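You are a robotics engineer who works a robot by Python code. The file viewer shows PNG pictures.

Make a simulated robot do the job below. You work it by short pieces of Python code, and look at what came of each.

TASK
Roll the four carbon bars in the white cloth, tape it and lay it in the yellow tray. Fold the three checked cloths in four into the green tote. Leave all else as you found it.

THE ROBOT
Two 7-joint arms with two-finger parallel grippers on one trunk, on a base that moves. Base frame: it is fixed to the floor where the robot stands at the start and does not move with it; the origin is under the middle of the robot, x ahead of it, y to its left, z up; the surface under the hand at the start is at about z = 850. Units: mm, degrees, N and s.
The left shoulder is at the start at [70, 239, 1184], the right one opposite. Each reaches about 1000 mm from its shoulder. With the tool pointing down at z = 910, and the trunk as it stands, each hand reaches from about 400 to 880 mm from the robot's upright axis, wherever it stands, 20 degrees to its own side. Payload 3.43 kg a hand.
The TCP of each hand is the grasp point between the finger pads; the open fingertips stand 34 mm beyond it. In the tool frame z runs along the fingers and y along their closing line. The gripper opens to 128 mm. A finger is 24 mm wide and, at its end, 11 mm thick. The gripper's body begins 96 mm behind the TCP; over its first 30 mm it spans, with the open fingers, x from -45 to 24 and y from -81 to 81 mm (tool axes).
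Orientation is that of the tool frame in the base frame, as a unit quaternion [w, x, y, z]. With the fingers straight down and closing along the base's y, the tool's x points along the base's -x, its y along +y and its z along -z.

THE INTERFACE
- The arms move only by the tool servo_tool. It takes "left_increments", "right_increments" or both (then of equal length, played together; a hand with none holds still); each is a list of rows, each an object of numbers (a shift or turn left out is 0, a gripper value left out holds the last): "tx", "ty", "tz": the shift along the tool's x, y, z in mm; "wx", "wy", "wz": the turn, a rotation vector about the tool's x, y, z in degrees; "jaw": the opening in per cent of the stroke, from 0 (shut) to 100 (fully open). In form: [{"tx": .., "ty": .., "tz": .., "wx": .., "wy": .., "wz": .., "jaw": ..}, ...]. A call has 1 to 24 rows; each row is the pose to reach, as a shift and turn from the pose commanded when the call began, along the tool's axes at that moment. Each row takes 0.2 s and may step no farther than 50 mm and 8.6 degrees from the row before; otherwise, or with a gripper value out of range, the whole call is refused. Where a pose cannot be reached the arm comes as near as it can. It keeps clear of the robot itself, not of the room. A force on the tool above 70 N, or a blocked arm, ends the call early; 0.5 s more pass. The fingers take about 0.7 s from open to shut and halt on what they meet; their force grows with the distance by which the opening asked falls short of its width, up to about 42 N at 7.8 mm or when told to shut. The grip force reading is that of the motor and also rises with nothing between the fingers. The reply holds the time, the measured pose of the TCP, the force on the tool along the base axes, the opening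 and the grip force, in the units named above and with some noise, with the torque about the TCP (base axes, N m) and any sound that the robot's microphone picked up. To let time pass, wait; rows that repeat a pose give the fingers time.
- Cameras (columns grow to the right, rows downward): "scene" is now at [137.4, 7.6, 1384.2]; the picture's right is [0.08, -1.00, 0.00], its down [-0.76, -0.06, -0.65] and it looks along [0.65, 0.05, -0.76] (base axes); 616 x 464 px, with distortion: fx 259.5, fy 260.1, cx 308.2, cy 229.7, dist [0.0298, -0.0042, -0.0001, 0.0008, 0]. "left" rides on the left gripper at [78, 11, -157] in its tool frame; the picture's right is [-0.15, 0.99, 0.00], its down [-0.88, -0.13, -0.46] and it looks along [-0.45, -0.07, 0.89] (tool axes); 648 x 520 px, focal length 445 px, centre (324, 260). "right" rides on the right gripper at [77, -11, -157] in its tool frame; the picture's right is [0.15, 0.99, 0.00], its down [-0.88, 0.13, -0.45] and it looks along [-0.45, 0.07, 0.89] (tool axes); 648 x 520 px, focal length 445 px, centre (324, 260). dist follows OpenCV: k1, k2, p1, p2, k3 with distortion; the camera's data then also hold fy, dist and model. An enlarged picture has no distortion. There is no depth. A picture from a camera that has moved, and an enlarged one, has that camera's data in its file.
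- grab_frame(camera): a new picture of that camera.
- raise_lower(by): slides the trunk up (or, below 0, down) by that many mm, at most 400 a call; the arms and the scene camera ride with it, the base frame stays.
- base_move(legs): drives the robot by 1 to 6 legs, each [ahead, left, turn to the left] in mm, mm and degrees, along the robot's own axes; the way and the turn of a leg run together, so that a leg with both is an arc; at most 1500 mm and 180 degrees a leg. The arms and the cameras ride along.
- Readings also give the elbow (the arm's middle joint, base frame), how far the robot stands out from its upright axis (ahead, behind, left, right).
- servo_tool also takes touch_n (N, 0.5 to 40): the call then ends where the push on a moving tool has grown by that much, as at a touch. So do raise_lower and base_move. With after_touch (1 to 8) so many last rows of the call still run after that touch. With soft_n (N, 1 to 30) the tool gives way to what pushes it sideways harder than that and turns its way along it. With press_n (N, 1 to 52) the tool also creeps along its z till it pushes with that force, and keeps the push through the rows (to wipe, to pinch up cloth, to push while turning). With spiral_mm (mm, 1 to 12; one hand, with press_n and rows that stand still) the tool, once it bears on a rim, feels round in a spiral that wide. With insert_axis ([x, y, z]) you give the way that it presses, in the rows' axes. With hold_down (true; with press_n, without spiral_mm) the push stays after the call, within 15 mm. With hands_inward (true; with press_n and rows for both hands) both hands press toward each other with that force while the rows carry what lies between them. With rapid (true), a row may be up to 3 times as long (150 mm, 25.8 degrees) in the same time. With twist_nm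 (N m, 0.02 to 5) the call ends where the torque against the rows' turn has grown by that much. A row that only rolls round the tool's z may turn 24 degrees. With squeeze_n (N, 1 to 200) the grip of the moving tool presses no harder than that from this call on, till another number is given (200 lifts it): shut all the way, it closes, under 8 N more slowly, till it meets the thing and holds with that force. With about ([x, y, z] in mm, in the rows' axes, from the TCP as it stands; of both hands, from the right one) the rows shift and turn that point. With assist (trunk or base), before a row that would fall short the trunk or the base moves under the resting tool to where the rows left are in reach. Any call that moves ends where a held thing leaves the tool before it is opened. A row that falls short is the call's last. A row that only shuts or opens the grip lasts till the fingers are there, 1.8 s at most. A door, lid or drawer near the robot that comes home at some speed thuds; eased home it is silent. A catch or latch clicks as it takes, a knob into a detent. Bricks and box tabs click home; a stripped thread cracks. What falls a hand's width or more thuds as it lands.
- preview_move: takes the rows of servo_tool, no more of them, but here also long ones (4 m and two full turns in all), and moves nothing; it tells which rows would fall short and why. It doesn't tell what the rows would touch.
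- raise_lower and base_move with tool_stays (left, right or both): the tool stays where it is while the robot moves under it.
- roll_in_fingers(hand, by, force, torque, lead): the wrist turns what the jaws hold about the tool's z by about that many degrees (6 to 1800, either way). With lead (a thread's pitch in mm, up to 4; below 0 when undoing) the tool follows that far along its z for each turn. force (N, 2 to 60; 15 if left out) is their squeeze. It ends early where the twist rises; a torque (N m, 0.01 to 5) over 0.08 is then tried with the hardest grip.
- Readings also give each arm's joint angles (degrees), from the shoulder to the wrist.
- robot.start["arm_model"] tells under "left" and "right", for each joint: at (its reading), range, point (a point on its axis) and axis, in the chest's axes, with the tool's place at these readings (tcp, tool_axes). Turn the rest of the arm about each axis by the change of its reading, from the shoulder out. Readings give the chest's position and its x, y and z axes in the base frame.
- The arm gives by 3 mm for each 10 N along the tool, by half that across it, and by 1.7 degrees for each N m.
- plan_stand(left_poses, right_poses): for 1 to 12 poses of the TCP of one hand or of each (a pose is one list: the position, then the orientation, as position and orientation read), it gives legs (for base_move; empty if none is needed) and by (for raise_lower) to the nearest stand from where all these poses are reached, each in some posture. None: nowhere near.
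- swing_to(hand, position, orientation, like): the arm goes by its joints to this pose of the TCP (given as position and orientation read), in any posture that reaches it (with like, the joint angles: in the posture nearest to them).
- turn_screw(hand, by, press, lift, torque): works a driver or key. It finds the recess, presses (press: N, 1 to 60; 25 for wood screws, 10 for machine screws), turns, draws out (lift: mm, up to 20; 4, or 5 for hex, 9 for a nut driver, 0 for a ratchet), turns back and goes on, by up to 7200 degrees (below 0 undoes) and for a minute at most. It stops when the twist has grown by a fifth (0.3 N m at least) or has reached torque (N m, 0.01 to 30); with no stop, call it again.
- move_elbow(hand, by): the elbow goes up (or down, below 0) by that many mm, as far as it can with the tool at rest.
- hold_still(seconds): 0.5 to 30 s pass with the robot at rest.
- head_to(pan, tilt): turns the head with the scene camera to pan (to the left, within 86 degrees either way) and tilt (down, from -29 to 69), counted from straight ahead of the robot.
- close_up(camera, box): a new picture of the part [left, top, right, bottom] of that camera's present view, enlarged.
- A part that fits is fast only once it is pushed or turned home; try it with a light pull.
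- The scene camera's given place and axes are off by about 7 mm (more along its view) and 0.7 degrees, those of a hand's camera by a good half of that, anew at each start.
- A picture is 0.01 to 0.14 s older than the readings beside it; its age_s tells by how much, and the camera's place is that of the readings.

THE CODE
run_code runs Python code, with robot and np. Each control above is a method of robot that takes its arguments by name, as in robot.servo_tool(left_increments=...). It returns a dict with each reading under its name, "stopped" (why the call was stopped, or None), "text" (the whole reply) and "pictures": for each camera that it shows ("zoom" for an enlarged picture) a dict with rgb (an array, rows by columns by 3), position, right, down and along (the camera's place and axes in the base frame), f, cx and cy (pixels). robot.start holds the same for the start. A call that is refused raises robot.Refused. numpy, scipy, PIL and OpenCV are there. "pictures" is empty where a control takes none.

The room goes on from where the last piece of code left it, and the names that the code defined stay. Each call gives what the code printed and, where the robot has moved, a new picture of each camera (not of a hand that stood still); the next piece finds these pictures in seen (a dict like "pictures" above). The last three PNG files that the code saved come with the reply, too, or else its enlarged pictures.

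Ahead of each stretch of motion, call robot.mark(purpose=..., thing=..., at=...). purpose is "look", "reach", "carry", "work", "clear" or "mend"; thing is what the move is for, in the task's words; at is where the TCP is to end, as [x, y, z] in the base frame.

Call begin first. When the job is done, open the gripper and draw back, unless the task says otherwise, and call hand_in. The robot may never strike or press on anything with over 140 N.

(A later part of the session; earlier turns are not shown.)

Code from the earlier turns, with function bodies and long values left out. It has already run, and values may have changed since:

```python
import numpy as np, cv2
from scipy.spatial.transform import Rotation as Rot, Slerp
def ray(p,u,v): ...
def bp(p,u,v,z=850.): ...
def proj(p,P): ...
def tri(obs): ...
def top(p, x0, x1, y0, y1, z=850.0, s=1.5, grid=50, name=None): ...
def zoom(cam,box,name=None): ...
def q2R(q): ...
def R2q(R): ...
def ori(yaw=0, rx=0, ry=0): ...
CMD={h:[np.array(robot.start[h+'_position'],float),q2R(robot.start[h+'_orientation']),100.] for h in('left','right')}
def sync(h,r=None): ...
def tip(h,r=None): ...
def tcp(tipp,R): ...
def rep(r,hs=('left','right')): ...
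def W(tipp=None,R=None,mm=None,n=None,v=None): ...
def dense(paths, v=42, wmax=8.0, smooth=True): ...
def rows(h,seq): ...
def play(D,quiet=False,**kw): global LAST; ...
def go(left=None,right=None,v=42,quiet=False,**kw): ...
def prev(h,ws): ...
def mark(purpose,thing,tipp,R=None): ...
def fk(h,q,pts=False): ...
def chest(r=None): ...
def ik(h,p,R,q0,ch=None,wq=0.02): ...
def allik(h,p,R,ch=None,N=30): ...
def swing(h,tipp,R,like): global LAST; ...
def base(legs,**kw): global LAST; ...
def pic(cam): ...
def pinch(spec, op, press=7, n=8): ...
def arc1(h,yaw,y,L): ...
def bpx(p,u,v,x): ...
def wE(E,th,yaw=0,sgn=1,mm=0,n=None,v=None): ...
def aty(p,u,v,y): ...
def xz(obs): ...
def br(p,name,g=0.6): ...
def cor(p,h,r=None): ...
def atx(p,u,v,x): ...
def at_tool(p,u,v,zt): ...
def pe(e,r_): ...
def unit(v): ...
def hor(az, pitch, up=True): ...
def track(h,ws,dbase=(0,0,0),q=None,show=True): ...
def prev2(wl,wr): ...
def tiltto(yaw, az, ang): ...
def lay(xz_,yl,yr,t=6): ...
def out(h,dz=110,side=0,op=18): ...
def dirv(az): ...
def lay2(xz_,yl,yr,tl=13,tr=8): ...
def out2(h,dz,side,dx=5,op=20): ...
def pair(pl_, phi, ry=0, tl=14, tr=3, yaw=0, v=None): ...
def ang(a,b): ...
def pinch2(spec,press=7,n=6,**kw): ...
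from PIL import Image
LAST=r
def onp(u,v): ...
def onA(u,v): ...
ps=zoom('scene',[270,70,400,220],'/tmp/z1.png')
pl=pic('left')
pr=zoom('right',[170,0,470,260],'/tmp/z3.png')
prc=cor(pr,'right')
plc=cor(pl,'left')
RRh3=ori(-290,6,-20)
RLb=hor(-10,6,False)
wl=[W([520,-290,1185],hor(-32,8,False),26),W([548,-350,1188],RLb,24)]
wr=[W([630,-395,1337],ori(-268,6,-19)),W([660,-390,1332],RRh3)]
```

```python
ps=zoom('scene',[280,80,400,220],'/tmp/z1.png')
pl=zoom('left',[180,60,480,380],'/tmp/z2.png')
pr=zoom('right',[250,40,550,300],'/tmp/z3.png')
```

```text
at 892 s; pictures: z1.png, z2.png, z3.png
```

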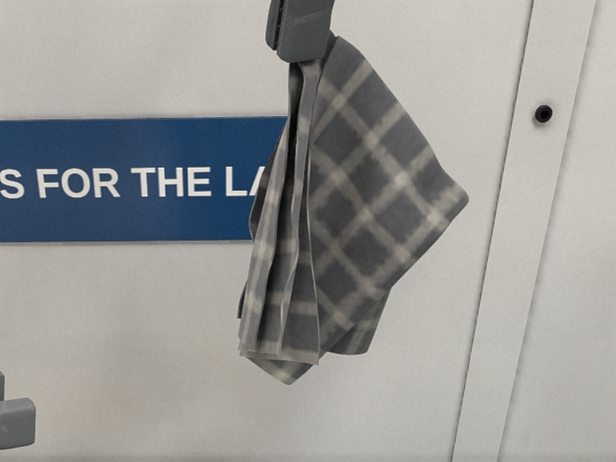

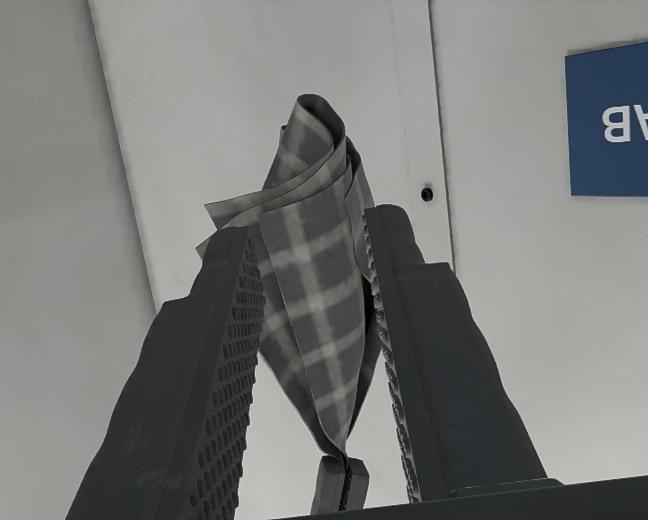

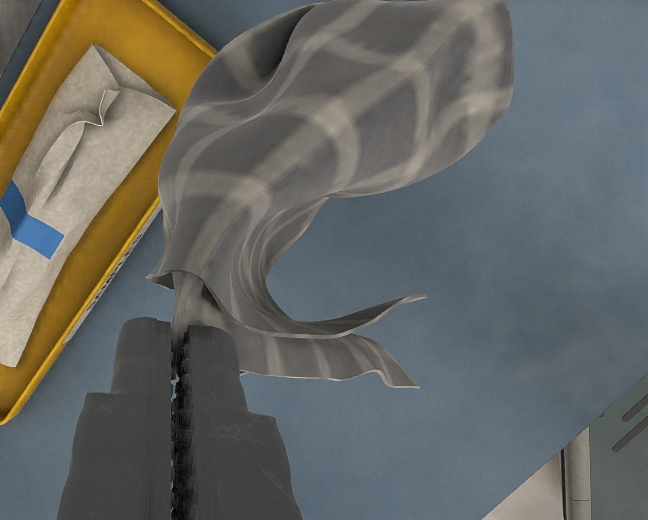

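```python
RRh3=ori(-290,6,-20);RLb=hor(-12,6,False)
wl=[W([565,-290,1185],hor(-36,8,False),26),W([565,-350,1188],RLb,24)]
wr=[W([645,-397,1337],ori(-268,6,-19)),W([668,-392,1330],RRh3)]
if prev2(wl,wr):
    mark('mend','grey cloth, true corner',[630,-365,1185],RLb)
    r=go(left=wl,right=wr,v=25)
```

```text
every row is in reach
t 894.4 stopped None
  left tip [ 564.9 -350.6 1187.3] err [-0.1 -0.7 -0.7] 0.3 F [-2.1, 1.3, 1.0] open 24.1 grip 0.1 J [78, 19, -73, 137, 3, -106, 74]
  right tip [ 668.8 -393.4 1329.2] err [ 0.9 -1.5 -0.8] 0.3 F [0.0, 1.3, -0.7] open 2.6 grip 13.4 J [136, 9, -117, 56, -52, 83, 151]
at 895 s; pictures: scene, right, left
```

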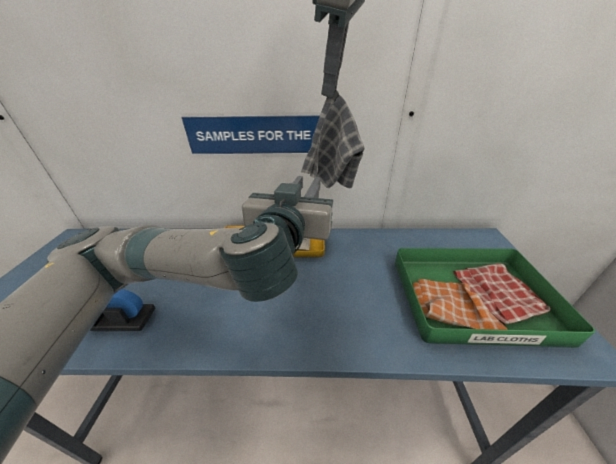

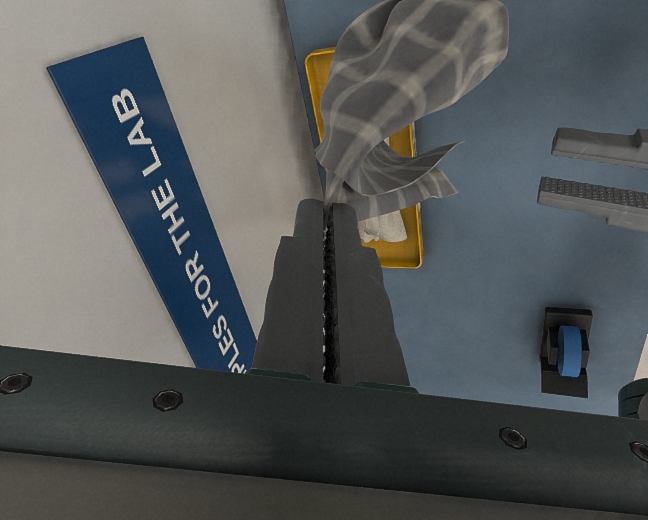

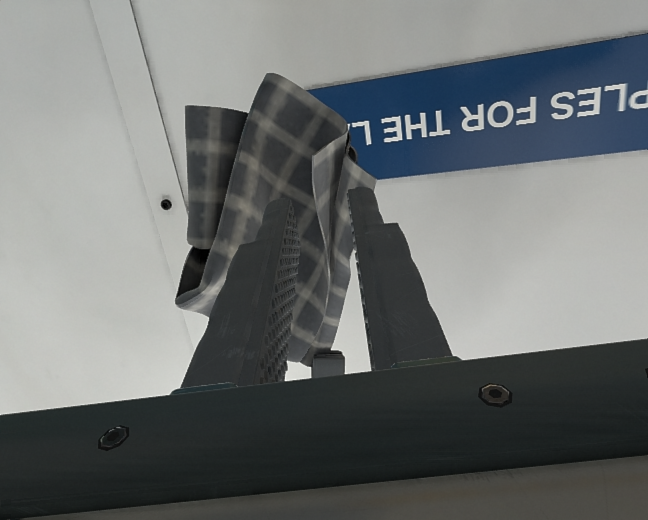

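```python
ps=zoom('scene',[280,80,400,220],'/tmp/z1.png')
pl=zoom('left',[180,60,480,380],'/tmp/z2.png')
pr=zoom('right',[250,40,550,300],'/tmp/z3.png')
```

```text
at 897 s; pictures: z1.png, z2.png, z3.png
```

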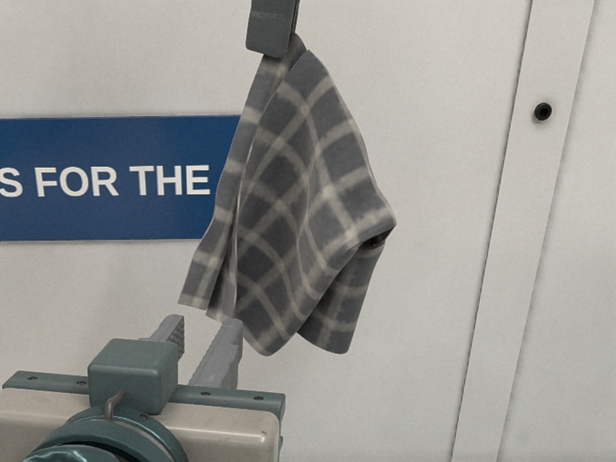

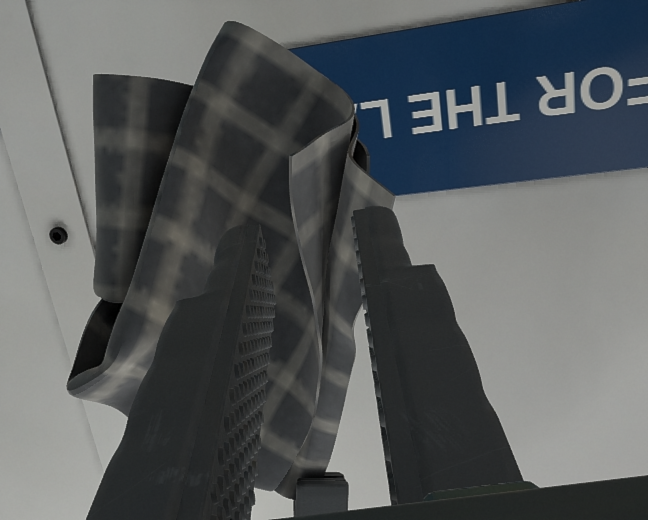

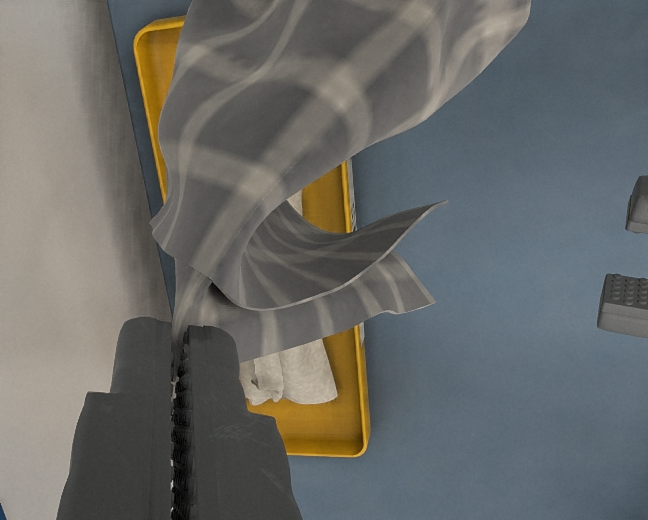

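```python
prc=cor(pr,'right');plc=cor(pl,'left')
A,e=tri([(prc,447,201),(plc,290,157)]);B,e2=tri([(prc,435,303),(plc,394,197)]);print(A,e,B,e2)
print(tri([(prc,355,232),(plc,350,120)]))
for uv,z in [((400,213),A[2]-4),((355,233),A[2]-8),((410,230),A[2]+20),((385,255),A[2]+40),((395,252),B[2]-10)]: print(uv,np.round(bp(prc,*uv,z)))
Tl=tip('left');print(Tl,proj(prc,Tl))
print(LAST['left_joint angles'])
```

```text
[ 621.  -368.1 1166.7] [0.3, 0.3] [ 625.7 -335.1 1185.1] [0.7, 0.7]
(array([ 657.4, -354.3, 1159.8]), [1.7, 1.7])
(400, 213) [ 639. -363. 1163.]
(355, 233) [ 657. -355. 1159.]
(410, 230) [ 632. -366. 1187.]
(385, 255) [ 638. -366. 1207.]
(395, 252) [ 640. -353. 1175.]
[ 564.88449396 -350.6452182  1187.26954503] [619.94477748 256.21339734]
[78.0, 19.4, -73.3, 137.2, 3.0, -105.6, 73.8]
at 897 s; pictures: none, as the robot has not moved
```

```python
RLb=hor(-9,2,False);G=np.array([641,-364.5,1174.]);zz=RLb.apply([0,0,1])
wl=[W(G-zz*38+[0,-3,0],RLb,24,n=3),W(G-zz*12+[0,-2,0],RLb,n=2),W(G,RLb,n=2)]
if prev2(wl,[None]*3):
    mark('reach','grey cloth, true corner',G,RLb)
    r=go(left=wl)
pl=zoom('left',[220,120,420,320],'/tmp/z2.png')
pr=zoom('right',[370,80,550,240],'/tmp/z3.png')
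```

```text
every row is in reach
t 899.8 stopped None
  left tip [ 641.1 -364.3 1172.8] err [ 0.1  0.1 -1.1] 0.6 F [-2.2, 1.0, 1.3] open 24.1 grip 0.1 J [76, 19, -76, 124, -5, -94, 75]
at 900 s; pictures: scene, left, z2.png, z3.png
```

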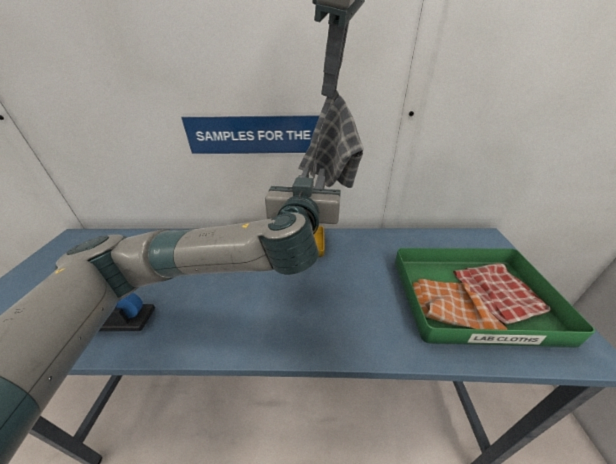

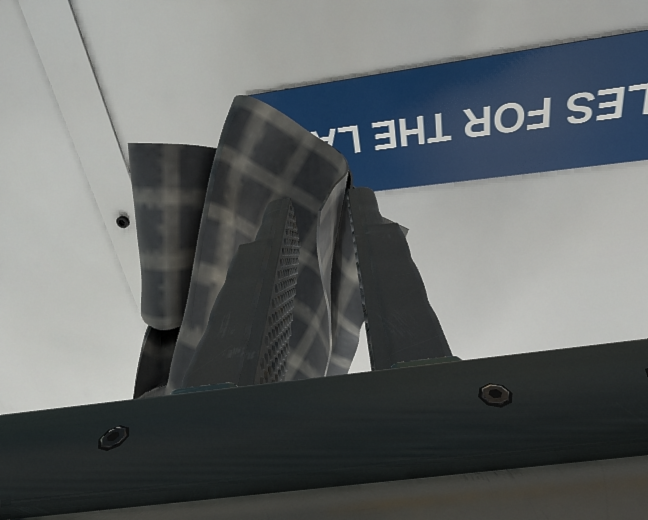

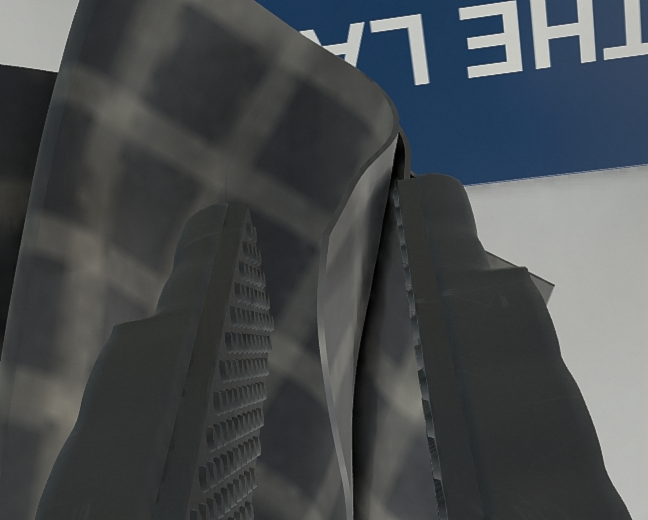

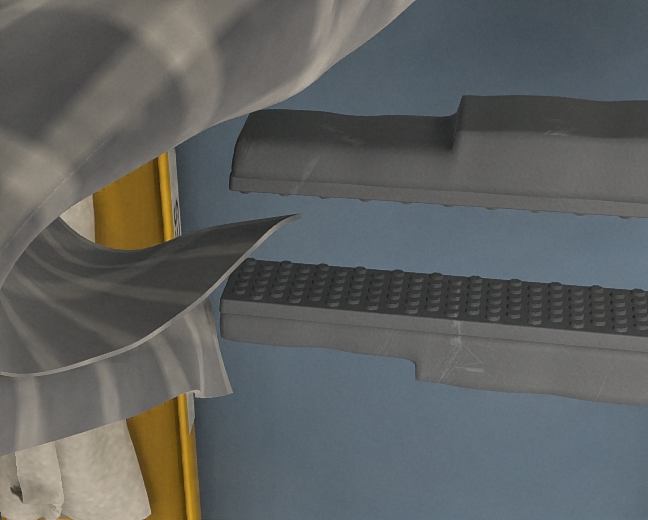

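```python
G2=G+zz*7+[0,1,0]
r=go(left=[W(G2,RLb,18,n=1),W(G2,RLb,0,n=3),W(n=3)])
pr=zoom('right',[370,80,550,240],'/tmp/z3.png')
```

```text
t 902.2 stopped None
  left tip [ 648.1 -363.7 1173. ] err [ 0.2  0.8 -0.7] 0.2 F [-1.9, 0.6, 1.0] open 1.9 grip 12.4 J [76, 19, -77, 123, -5, -93, 76]
at 902 s; pictures: scene, left, z3.png
```

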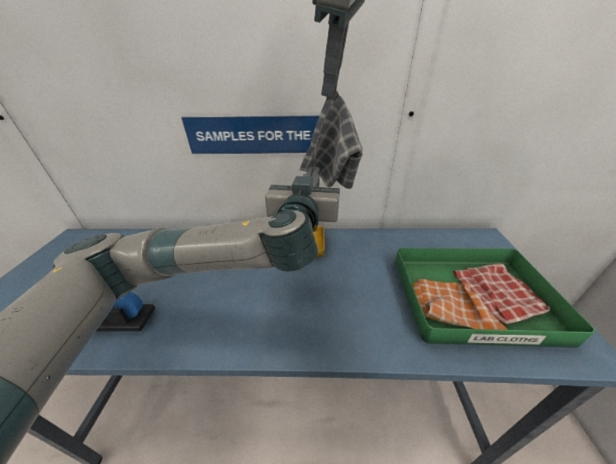

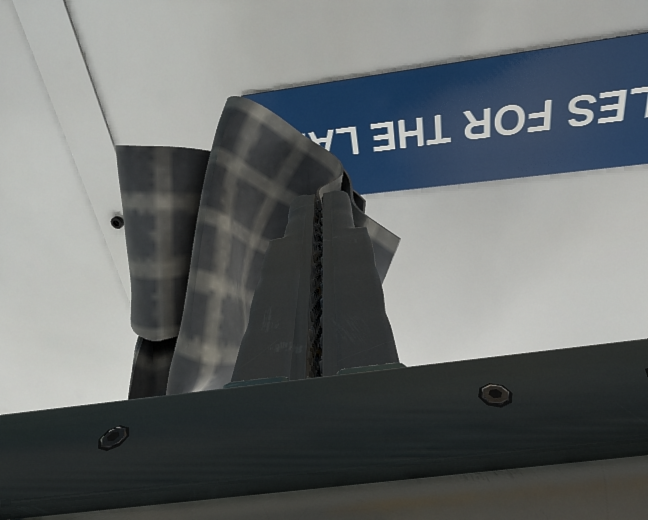

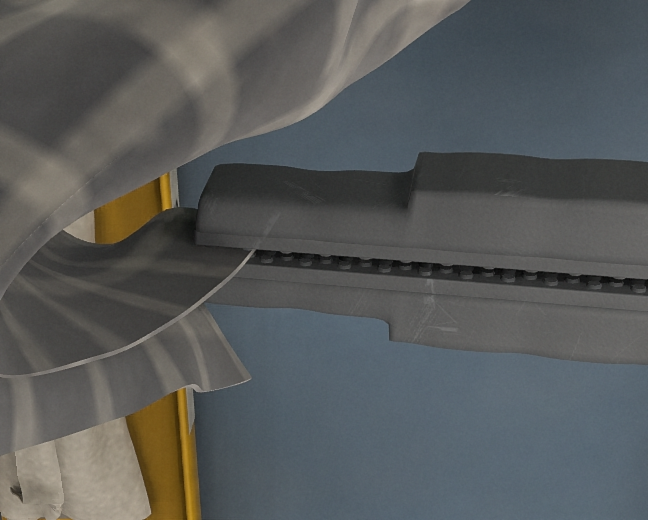

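```python
CMD['left'][2]=0;CMD['right'][2]=0
wl=[W([600,-385,1210],hor(-10,24,False),v=25),W([525,-395,1285],hor(-10,48,False),v=25),W([470,-385,1345],hor(-8,66,False),v=25)]
if prev2(wl,[None]*3):
    mark('mend','grey cloth, open it out',wl[-1]['p'],wl[-1]['R'])
    r=go(left=wl)
ps=zoom('scene',[230,60,430,280],'/tmp/z1.png')
pr=pic('right');Image.fromarray(pr['rgb']).save('/tmp/z3.png')
```

```text
every row is in reach
t 905.9 stopped None
  left tip [ 470.4 -386.2 1344.5] err [ 0.4 -1.3 -0.5] 0.2 F [-0.5, 0.6, 0.0] open 1.9 grip 13.5 J [124, 9, -69, 90, 101, -109, 77]
at 906 s; pictures: scene, left, z1.png, z3.png
```

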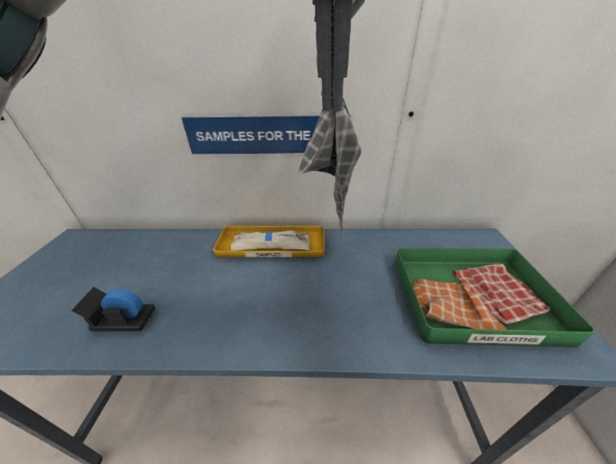

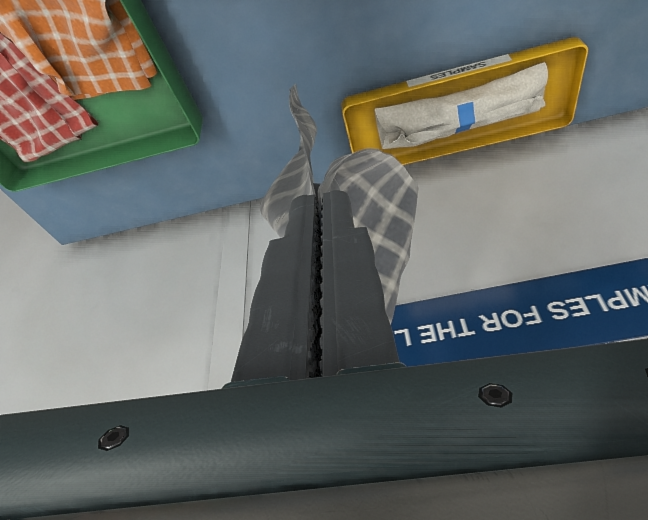

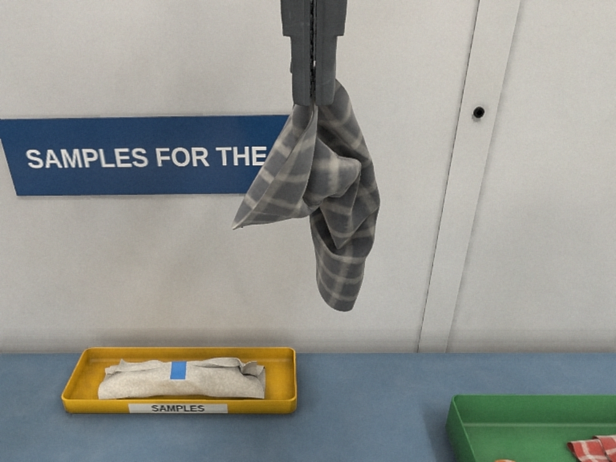

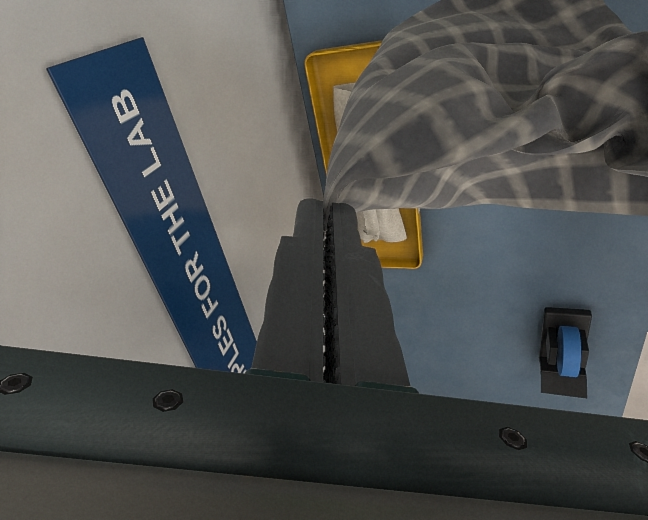

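```python
RR=hor(60,32)
wr=[W(None,None,26,n=4),W([675,-470,1325],ori(-262,10,-18),30),W([600,-545,1250],ori(-185,28,-18),30),W([505,-530,1165],RR,28)]
wl=[W(n=4),W([490,-380,1348],hor(-12,68,False)),W([550,-368,1350],hor(-20,70,False)),W([592,-362,1350],hor(-25,70,False))]
if prev2(wl,wr):
    mark('mend','grey cloth, hang it from a true corner',wl[-1]['p'],wl[-1]['R'])
    r=go(left=wl,right=wr)
```

```text
every row is in reach
t 917.6 stopped None
  left tip [ 592.  -362.9 1349.4] err [ 0.  -1.1 -0.5] 0.4 F [-1.2, 0.7, 0.0] open 1.9 grip 14.0 J [125, 10, -80, 65, 104, -101, 36]
  right tip [ 504.8 -531.2 1164.3] err [-0.3 -1.2 -0.7] 0.5 F [0.4, 0.6, -0.9] open 28.9 grip 0.0 J [109, 71, -93, 124, -69, 41, -8]
at 918 s; pictures: scene, right, left
```

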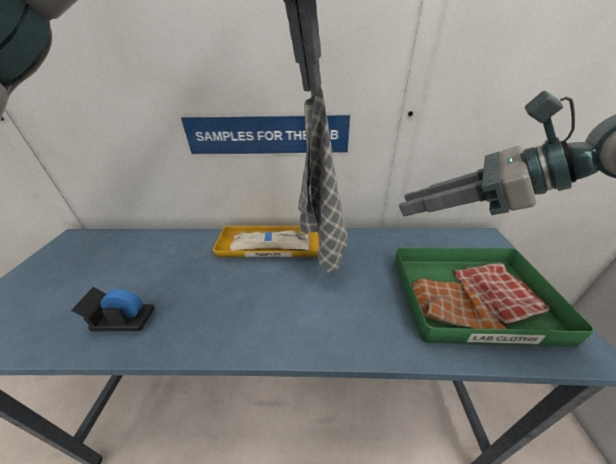

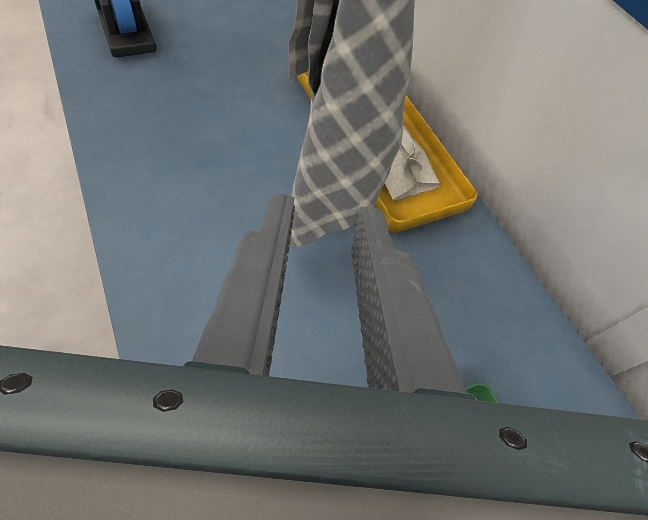

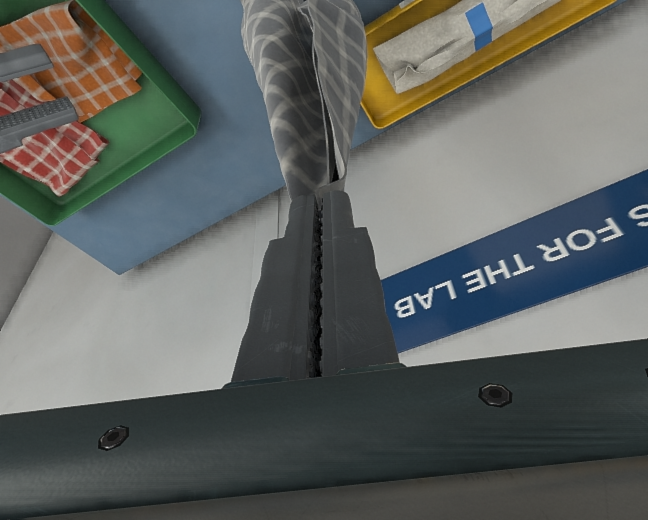

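```python
ps=zoom('scene',[240,60,400,290],'/tmp/z1.png')
pl=zoom('left',[150,20,500,300],'/tmp/z2.png')
pr=pic('right');Image.fromarray(pr['rgb']).save('/tmp/z3.png')
```

```text
at 919 s; pictures: z1.png, z2.png, z3.png
```

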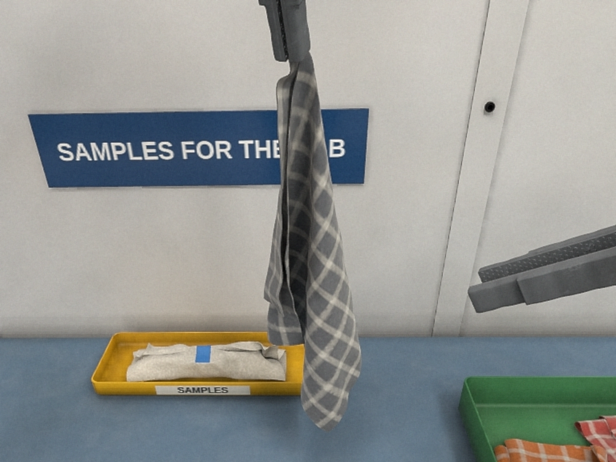

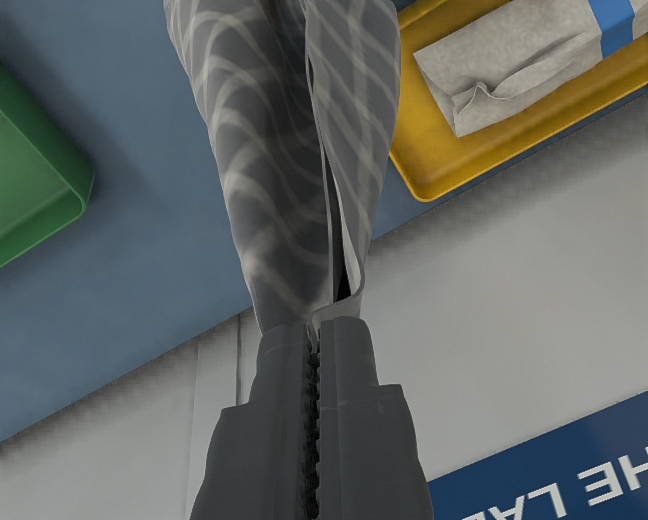

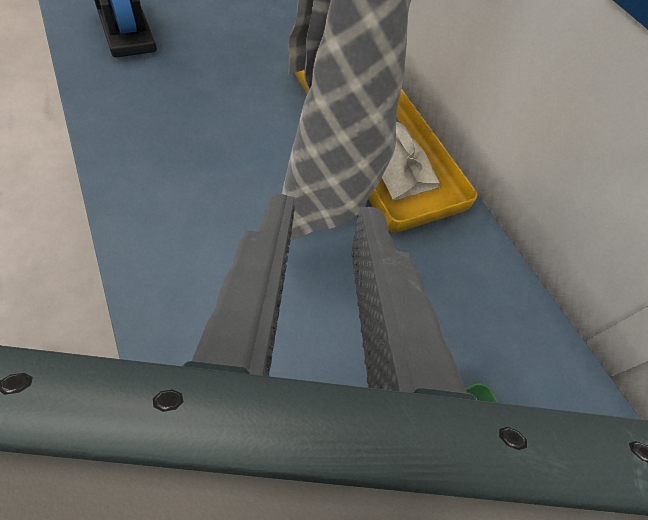

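```python
ps=zoom('scene',[285,170,360,275],'/tmp/z1.png')
ps2=zoom('scene',[285,85,350,185],'/tmp/z2.png')
pr=zoom('right',[260,0,420,130],'/tmp/z3.png')
```

```text
at 920 s; pictures: z1.png, z2.png, z3.png
```

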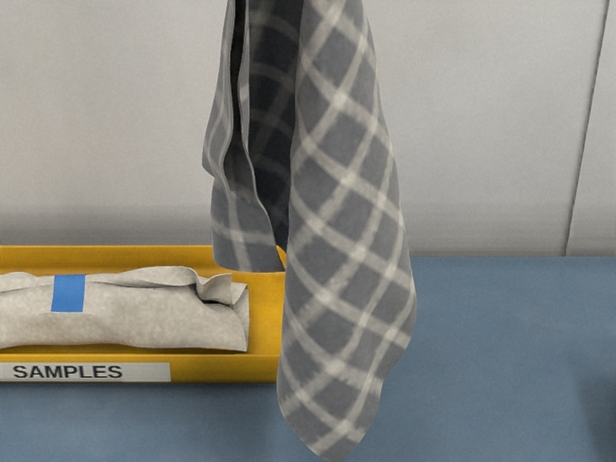

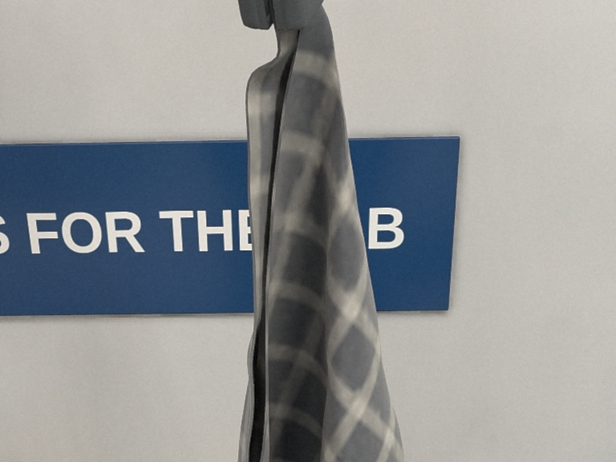

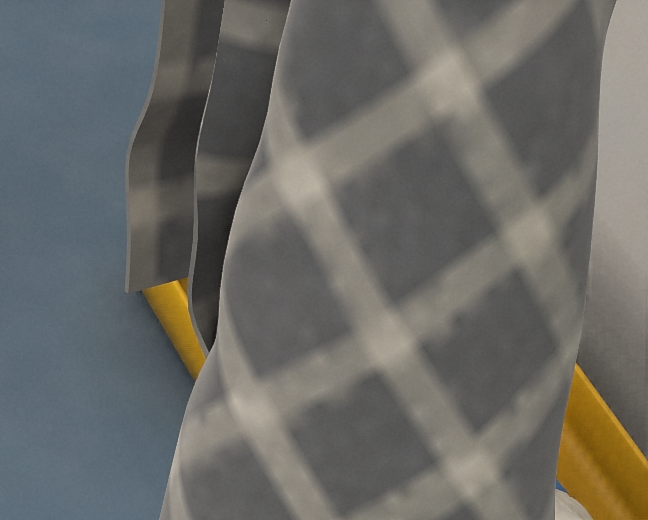

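```python
prc=cor(pr,'right')
B,e=tri([(prc,127,292),(ps,226,195)]);TL=tip('left');print(B,e,TL,np.linalg.norm(B-TL))
off=Rot.from_euler('z',48,degrees=True).apply(B-TL);TL2=np.array([612,-362,1350.]);Bp=TL2+off;print(Bp)
RL2=ori(23,0,-18);RR=hor(48,26)
wl=[W(TL2,RL2,n=9)];wr=[W(Bp-RR.apply([0,0,62])+[0,0,25],RR,24,n=9)]
if prev2(wl,wr):
    mark('reach','grey cloth, second corner',Bp,RR)
    r=go(left=wl,right=wr)
```

```text
[ 578.7 -338.5 1095.2] [1.9, 1.9] [ 591.9938574  -362.90277983 1349.40370617] 255.71809974941576
[ 584.96987358 -355.55061447 1095.79629383]
every row is in reach
t 922.1 stopped None
  left tip [ 611.2 -363.1 1349.1] err [-0.9 -1.3 -0.9] 0.4 F [-1.0, 0.7, 0.2] open 1.9 grip 13.8 J [128, 3, -88, 55, 104, -103, 78]
  right tip [ 548.  -398.2 1148. ] err [ 0.4 -1.2  0. ] 0.3 F [0.9, 0.1, -0.7] open 25.9 grip 0.0 J [102, 52, -92, 131, -125, 40, 53]
at 922 s; pictures: scene, right, left
```

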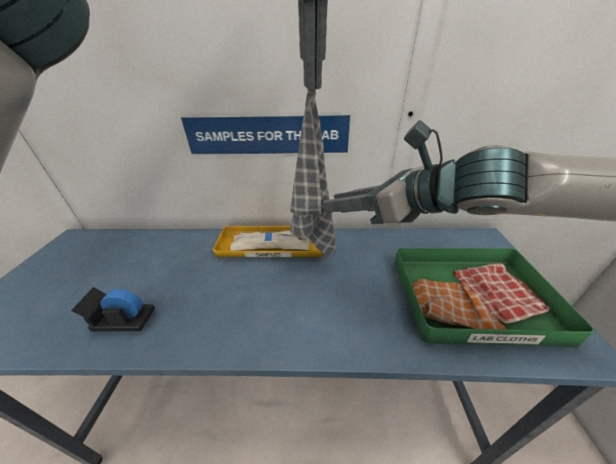

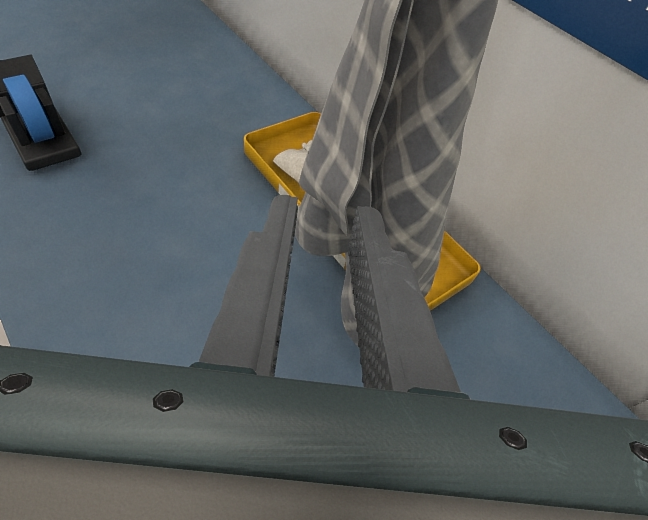

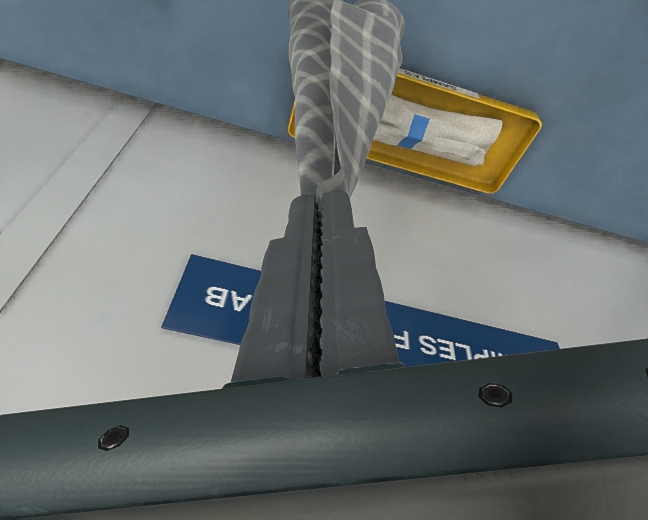

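```python
ps=zoom('scene',[280,150,380,260],'/tmp/z1.png')
pr=zoom('right',[190,0,470,260],'/tmp/z2.png')
pl=zoom('left',[150,0,500,280],'/tmp/z3.png')
```

```text
at 924 s; pictures: z1.png, z2.png, z3.png
```

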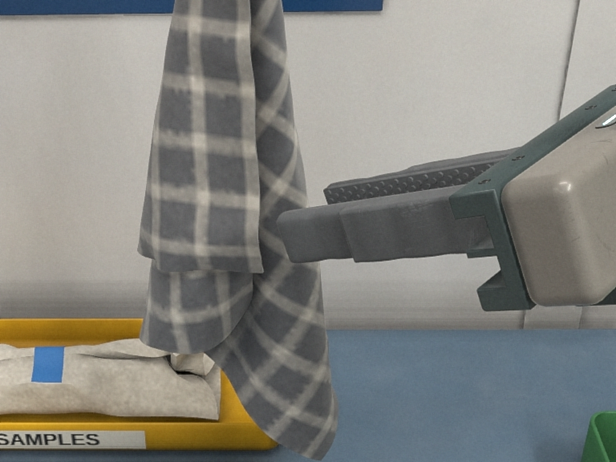

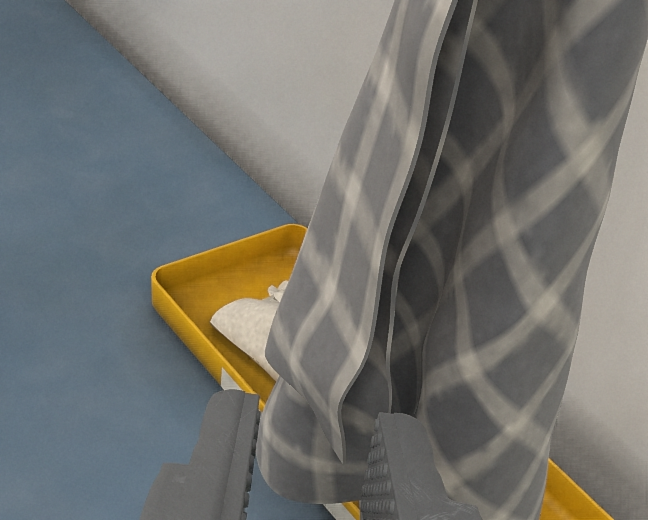

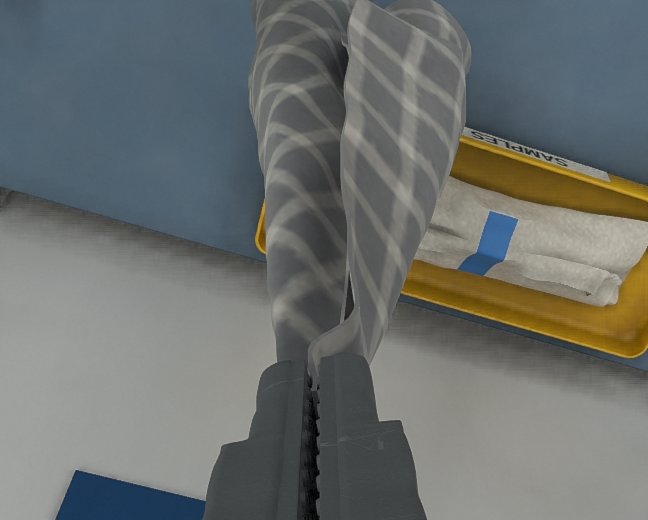

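```python
prc=cor(pr,'right');plc=cor(pl,'left')
Rr=q2R(LAST['right_orientation']);Tr=np.array(LAST['right_position'])+Rr.apply([0,0,34])
for sx in (12,-12): print(np.round(proj(ps,Tr+Rr.apply([sx,-(13+8),0]))))
print('RS',tri([(prc,343,462),(ps,262,273)]),'RL',tri([(prc,343,462),(plc,358,0)]))
print('RS+',tri([(prc,343,462),(ps,262+8,273-3)]))
print('bottom',tri([(prc,300,388),(ps,165+8,272-3)]),tri([(prc,268,355),(ps,139+8,255-3)]))
print('edge',tri([(prc,345,400),(ps,257+8,240-3)]),tri([(prc,375,300),(ps,258+8,170-3)]))
for z in (1090,1110,1130): print('nb',np.round(bp(prc,390,380,z)),np.round(bp(plc,343,43,z)))
```

```text
[286. 211.]
[302. 257.]
RS (array([ 594.1, -371.5, 1087.4]), [1.5, 1.5]) RL (array([ 591.2, -370.9, 1090.8]), [2.2, 2.2])
RS+ (array([ 590. , -375.2, 1092.7]), [2.2, 2.2])
bottom (array([ 616.5, -323.1, 1072.3]), [2.1, 2.1]) (array([ 610.1, -310.4, 1085.2]), [4.7, 4.7])
edge (array([ 589. , -371.3, 1115.7]), [3.5, 3.5]) (array([ 590.8, -372. , 1155. ]), [1.7, 1.7])
nb [ 632. -352. 1090.] [ 609. -372. 1090.]
nb [ 615. -365. 1110.] [ 603. -372. 1110.]
nb [ 598. -378. 1130.] [ 597. -372. 1130.]
at 924 s; pictures: none, as the robot has not moved
```

```python
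B=np.array([591,-372.5,1091.]);RR=hor(51,20);e=np.array([np.cos(np.radians(51)),np.sin(np.radians(51)),0]);nn=np.array([-e[1],e[0],0])
G=B+nn*8+e*19+[0,0,11];zz=RR.apply([0,0,1])
wr=[W(G-zz*45,RR,24,n=3),W(G-zz*26,RR,n=2)]
if prev2([None]*3,wr+[W(G,RR)]):
    mark('reach','grey cloth, second corner',G,RR)
    r=go(right=wr)
pr=zoom('right',[250,120,410,280],'/tmp/z2.png')
ps=zoom('scene',[290,180,350,235],'/tmp/z1.png')
```

```text
every row is in reach
t 926.3 stopped None
  right tip [ 581.7 -372.6 1110.1] err [ 0.3 -0.9 -0.6] 0.6 F [2.0, 0.1, -1.4] open 25.9 grip 0.1 J [91, 49, -89, 126, -138, 33, 54]
at 927 s; pictures: scene, right, z2.png, z1.png
```

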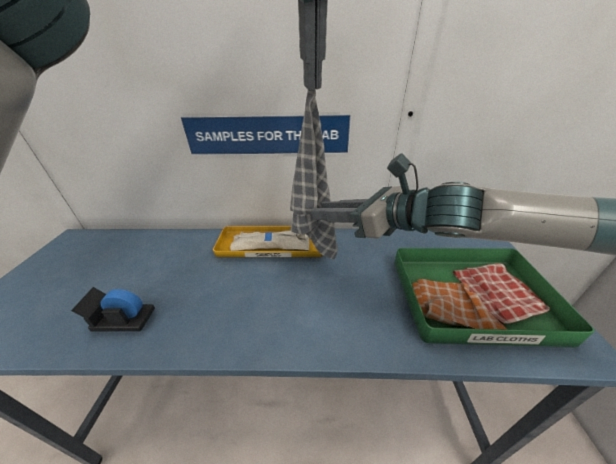

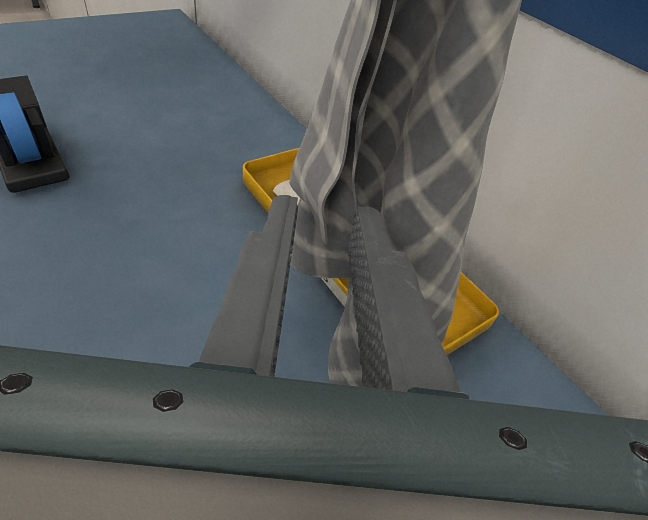

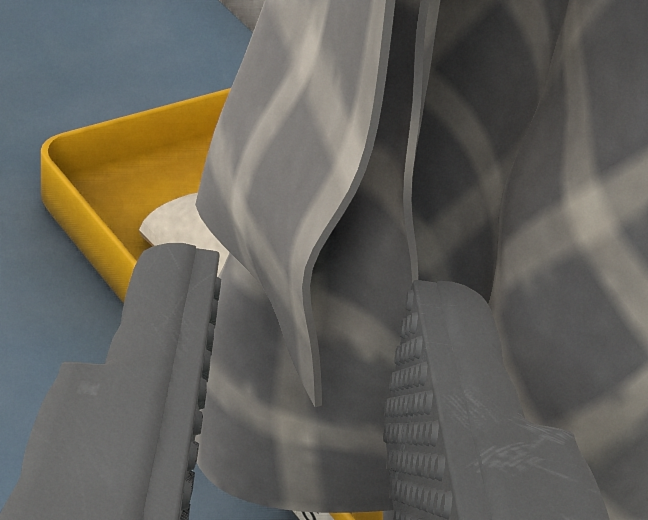

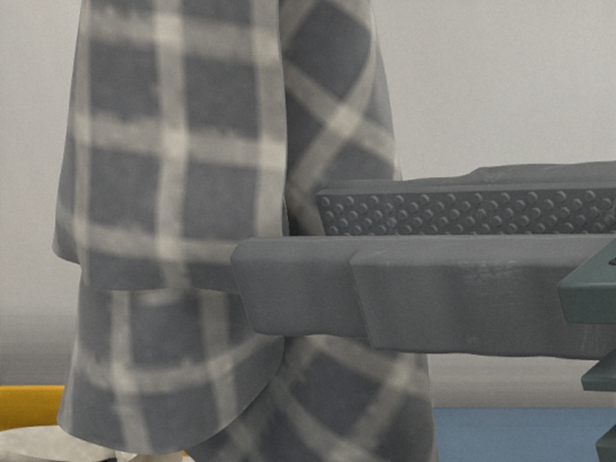

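```python
G=G+nn*6.5
r=go(right=[W(G-zz*24,RR,n=2),W(G+zz*1,RR,n=4)])
pr=zoom('right',[250,120,410,280],'/tmp/z2.png')
ps=zoom('scene',[290,180,350,235],'/tmp/z1.png')
```

```text
t 928.3 stopped None
  right tip [ 592.3 -348.9 1101.2] err [ 0.  -1.  -0.3] 0.6 F [0.4, 0.5, -0.8] open 25.9 grip 0.0 J [89, 46, -89, 124, -141, 34, 55]
at 929 s; pictures: scene, right, z2.png, z1.png
```

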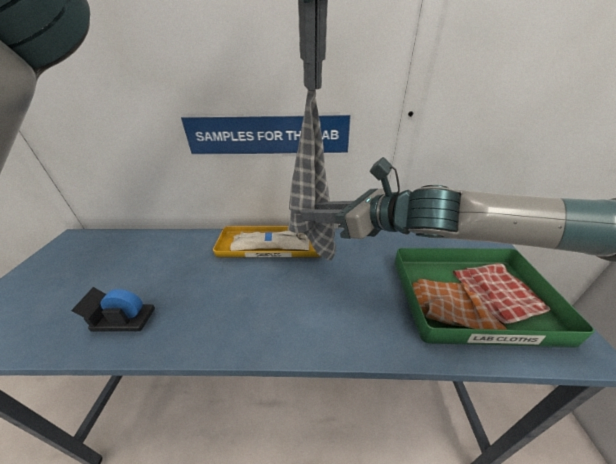

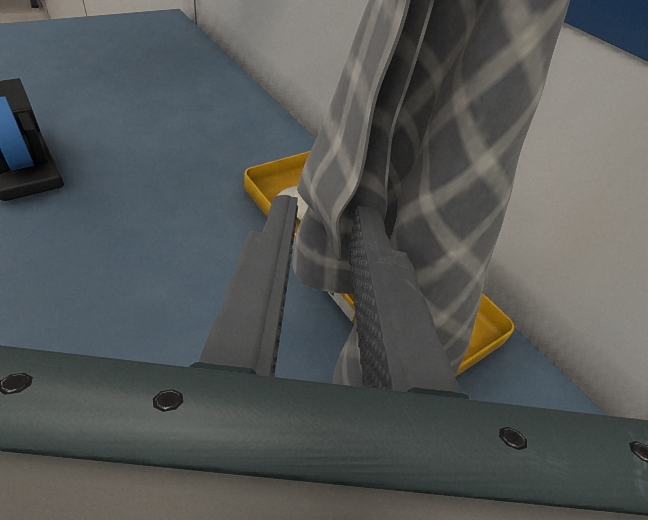

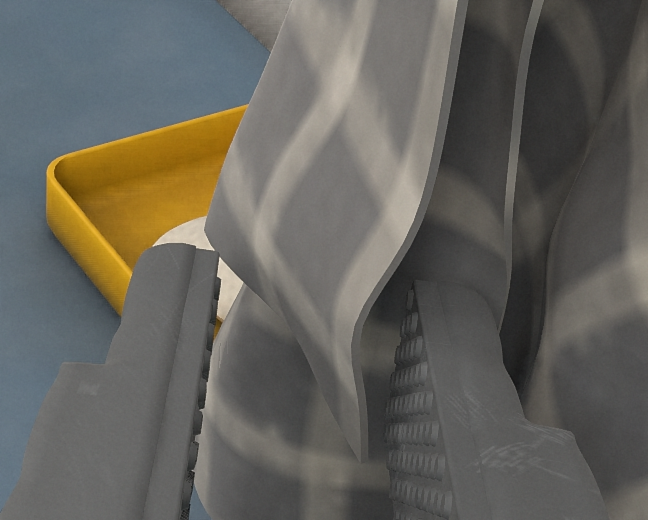

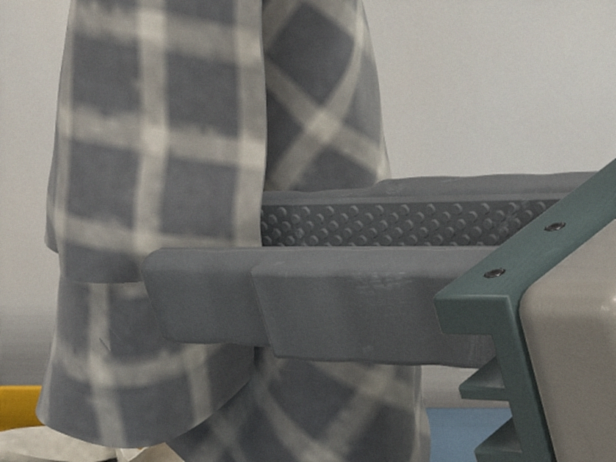

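```python
prc=cor(pr,'right');Rr=q2R(LAST['right_orientation']);Tr=np.array(LAST['right_position'])+Rr.apply([0,0,34])
pp=[proj(ps,Tr+Rr.apply([sx,-(13+8),0])) for sx in (12,-12)];print(np.round(pp))
du=np.mean([pp[0][0]-143,pp[1][0]-163]);dv=np.mean([pp[0][1]-252,pp[1][1]-338]);print(du,dv)
for v in (270,285,300):
    P,e_=tri([(prc,365,462),(ps,266+du,v+dv)]);print(v,P,e_,np.round(Rr.inv().apply(P-Tr),1))
```

```text
[[154. 242.]
 [179. 324.]]
13.424193682813538 -11.77525137011125
270 [ 592.7 -367.2 1097.3] [1.6, 1.6] [ -8.4  11.9 -11.7]
285 [ 594.  -366.3 1093.2] [0.1, 0.1] [-11.7  12.4  -8.9]
300 [ 595.2 -365.5 1089.2] [1.8, 1.8] [-15.   12.9  -6.2]
at 929 s; pictures: none, as the robot has not moved
```

```python
r=go(right=[W(G+zz*9,RR,18,n=1),W(G+zz*11-nn*2,RR,0,n=3),W(n=3)])
pr=zoom('right',[250,120,410,280],'/tmp/z2.png')
ps=zoom('scene',[290,180,350,235],'/tmp/z1.png')
print(np.linalg.norm(tip('left')-tip('right')))
```

```text
t 931.6 stopped None
  right tip [ 600.  -342.4 1098.1] err [ 0.2 -0.5 -0.3] 0.5 F [2.1, 1.2, -0.7] open 1.9 grip 25.4 J [88, 44, -88, 122, -142, 34, 55]
251.92772095542801
at 932 s; pictures: scene, right, z2.png, z1.png
```

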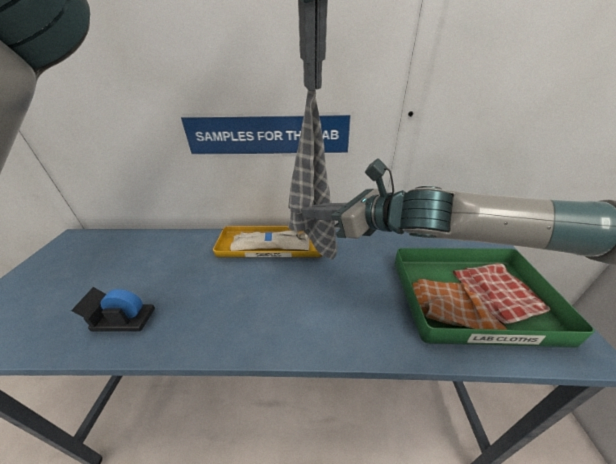

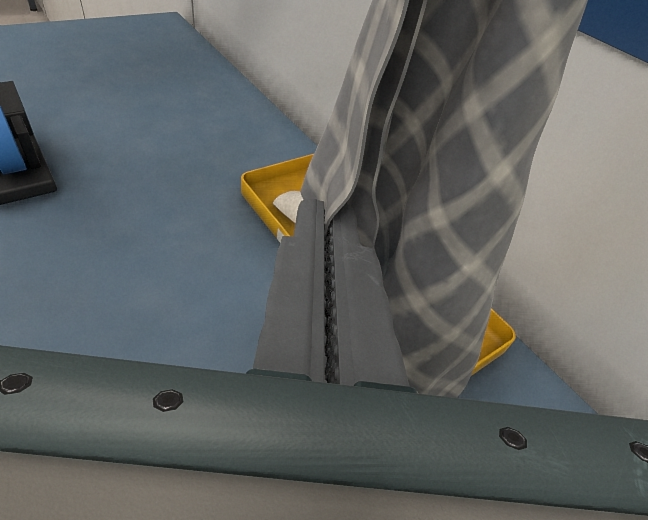

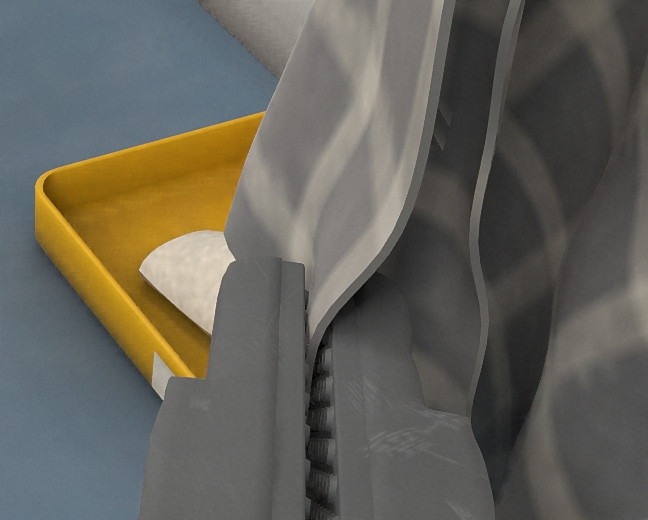

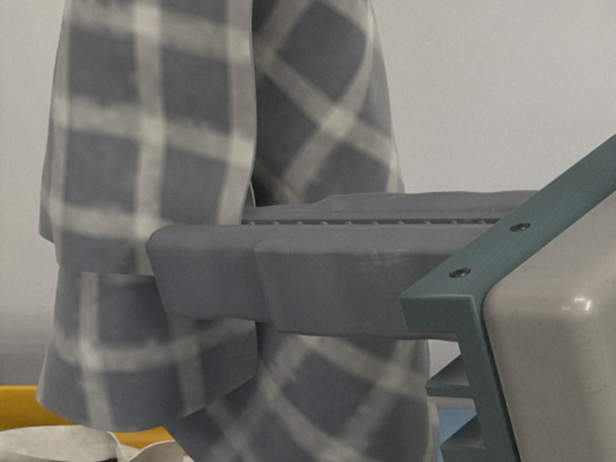

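```python
for h in ('left','right'): sync(h);CMD[h][2]=0
TL,TR=tip('left'),tip('right');M0=(TL+TR)/2;M1=np.array([532,-440,1240.])
wl=[];wr=[]
for s,el,az,pt,L,yl,ry in [(0.15,74,46,28,244,19,-18),(0.35,56,34,42,242,14,-18),(0.58,36,20,57,242,8,-18),(0.8,17,9,72,244,3,-18),(1,0,0,84,248,0,-18)]:
    M=M0+(M1-M0)*s;u=np.array([np.cos(np.radians(az))*np.cos(np.radians(el)),np.sin(np.radians(az))*np.cos(np.radians(el)),np.sin(np.radians(el))])
    wl.append(W(M+u*L/2,ori(yl,0,ry),v=26));wr.append(W(M-u*L/2,hor(az+3*(1-s)+2,pt),v=26));print(np.round(wl[-1]['p']),np.round(wr[-1]['p']))
if prev2(wl,wr):
    mark('work','spread the grey cloth',wl[-1]['p'],wl[-1]['R'])
    r=go(left=wl,right=wr)
```

```text
[ 618. -341. 1343.] [ 572. -390. 1109.]
[ 636. -345. 1330.] [ 524. -421. 1129.]
[ 655. -370. 1304.] [ 471. -437. 1162.]
[ 662. -404. 1272.] [ 432. -441. 1201.]
[ 656. -440. 1240.] [ 408. -440. 1240.]
every row is in reach
t 935.5 stopped None
  left tip [ 654.  -440.4 1239.8] err [-1.9 -0.5 -0.1] 0.2 F [-7.2, 0.6, 1.1] open 1.9 grip 12.9 J [119, -5, -90, 51, 99, -96, 56]
  right tip [ 409.7 -440.1 1240.5] err [ 1.8 -0.1  0.5] 0.2 F [6.1, -1.4, -0.6] open 1.9 grip 25.1 J [132, 29, -93, 108, -55, 94, 78]
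at 936 s; pictures: scene, right, left
```

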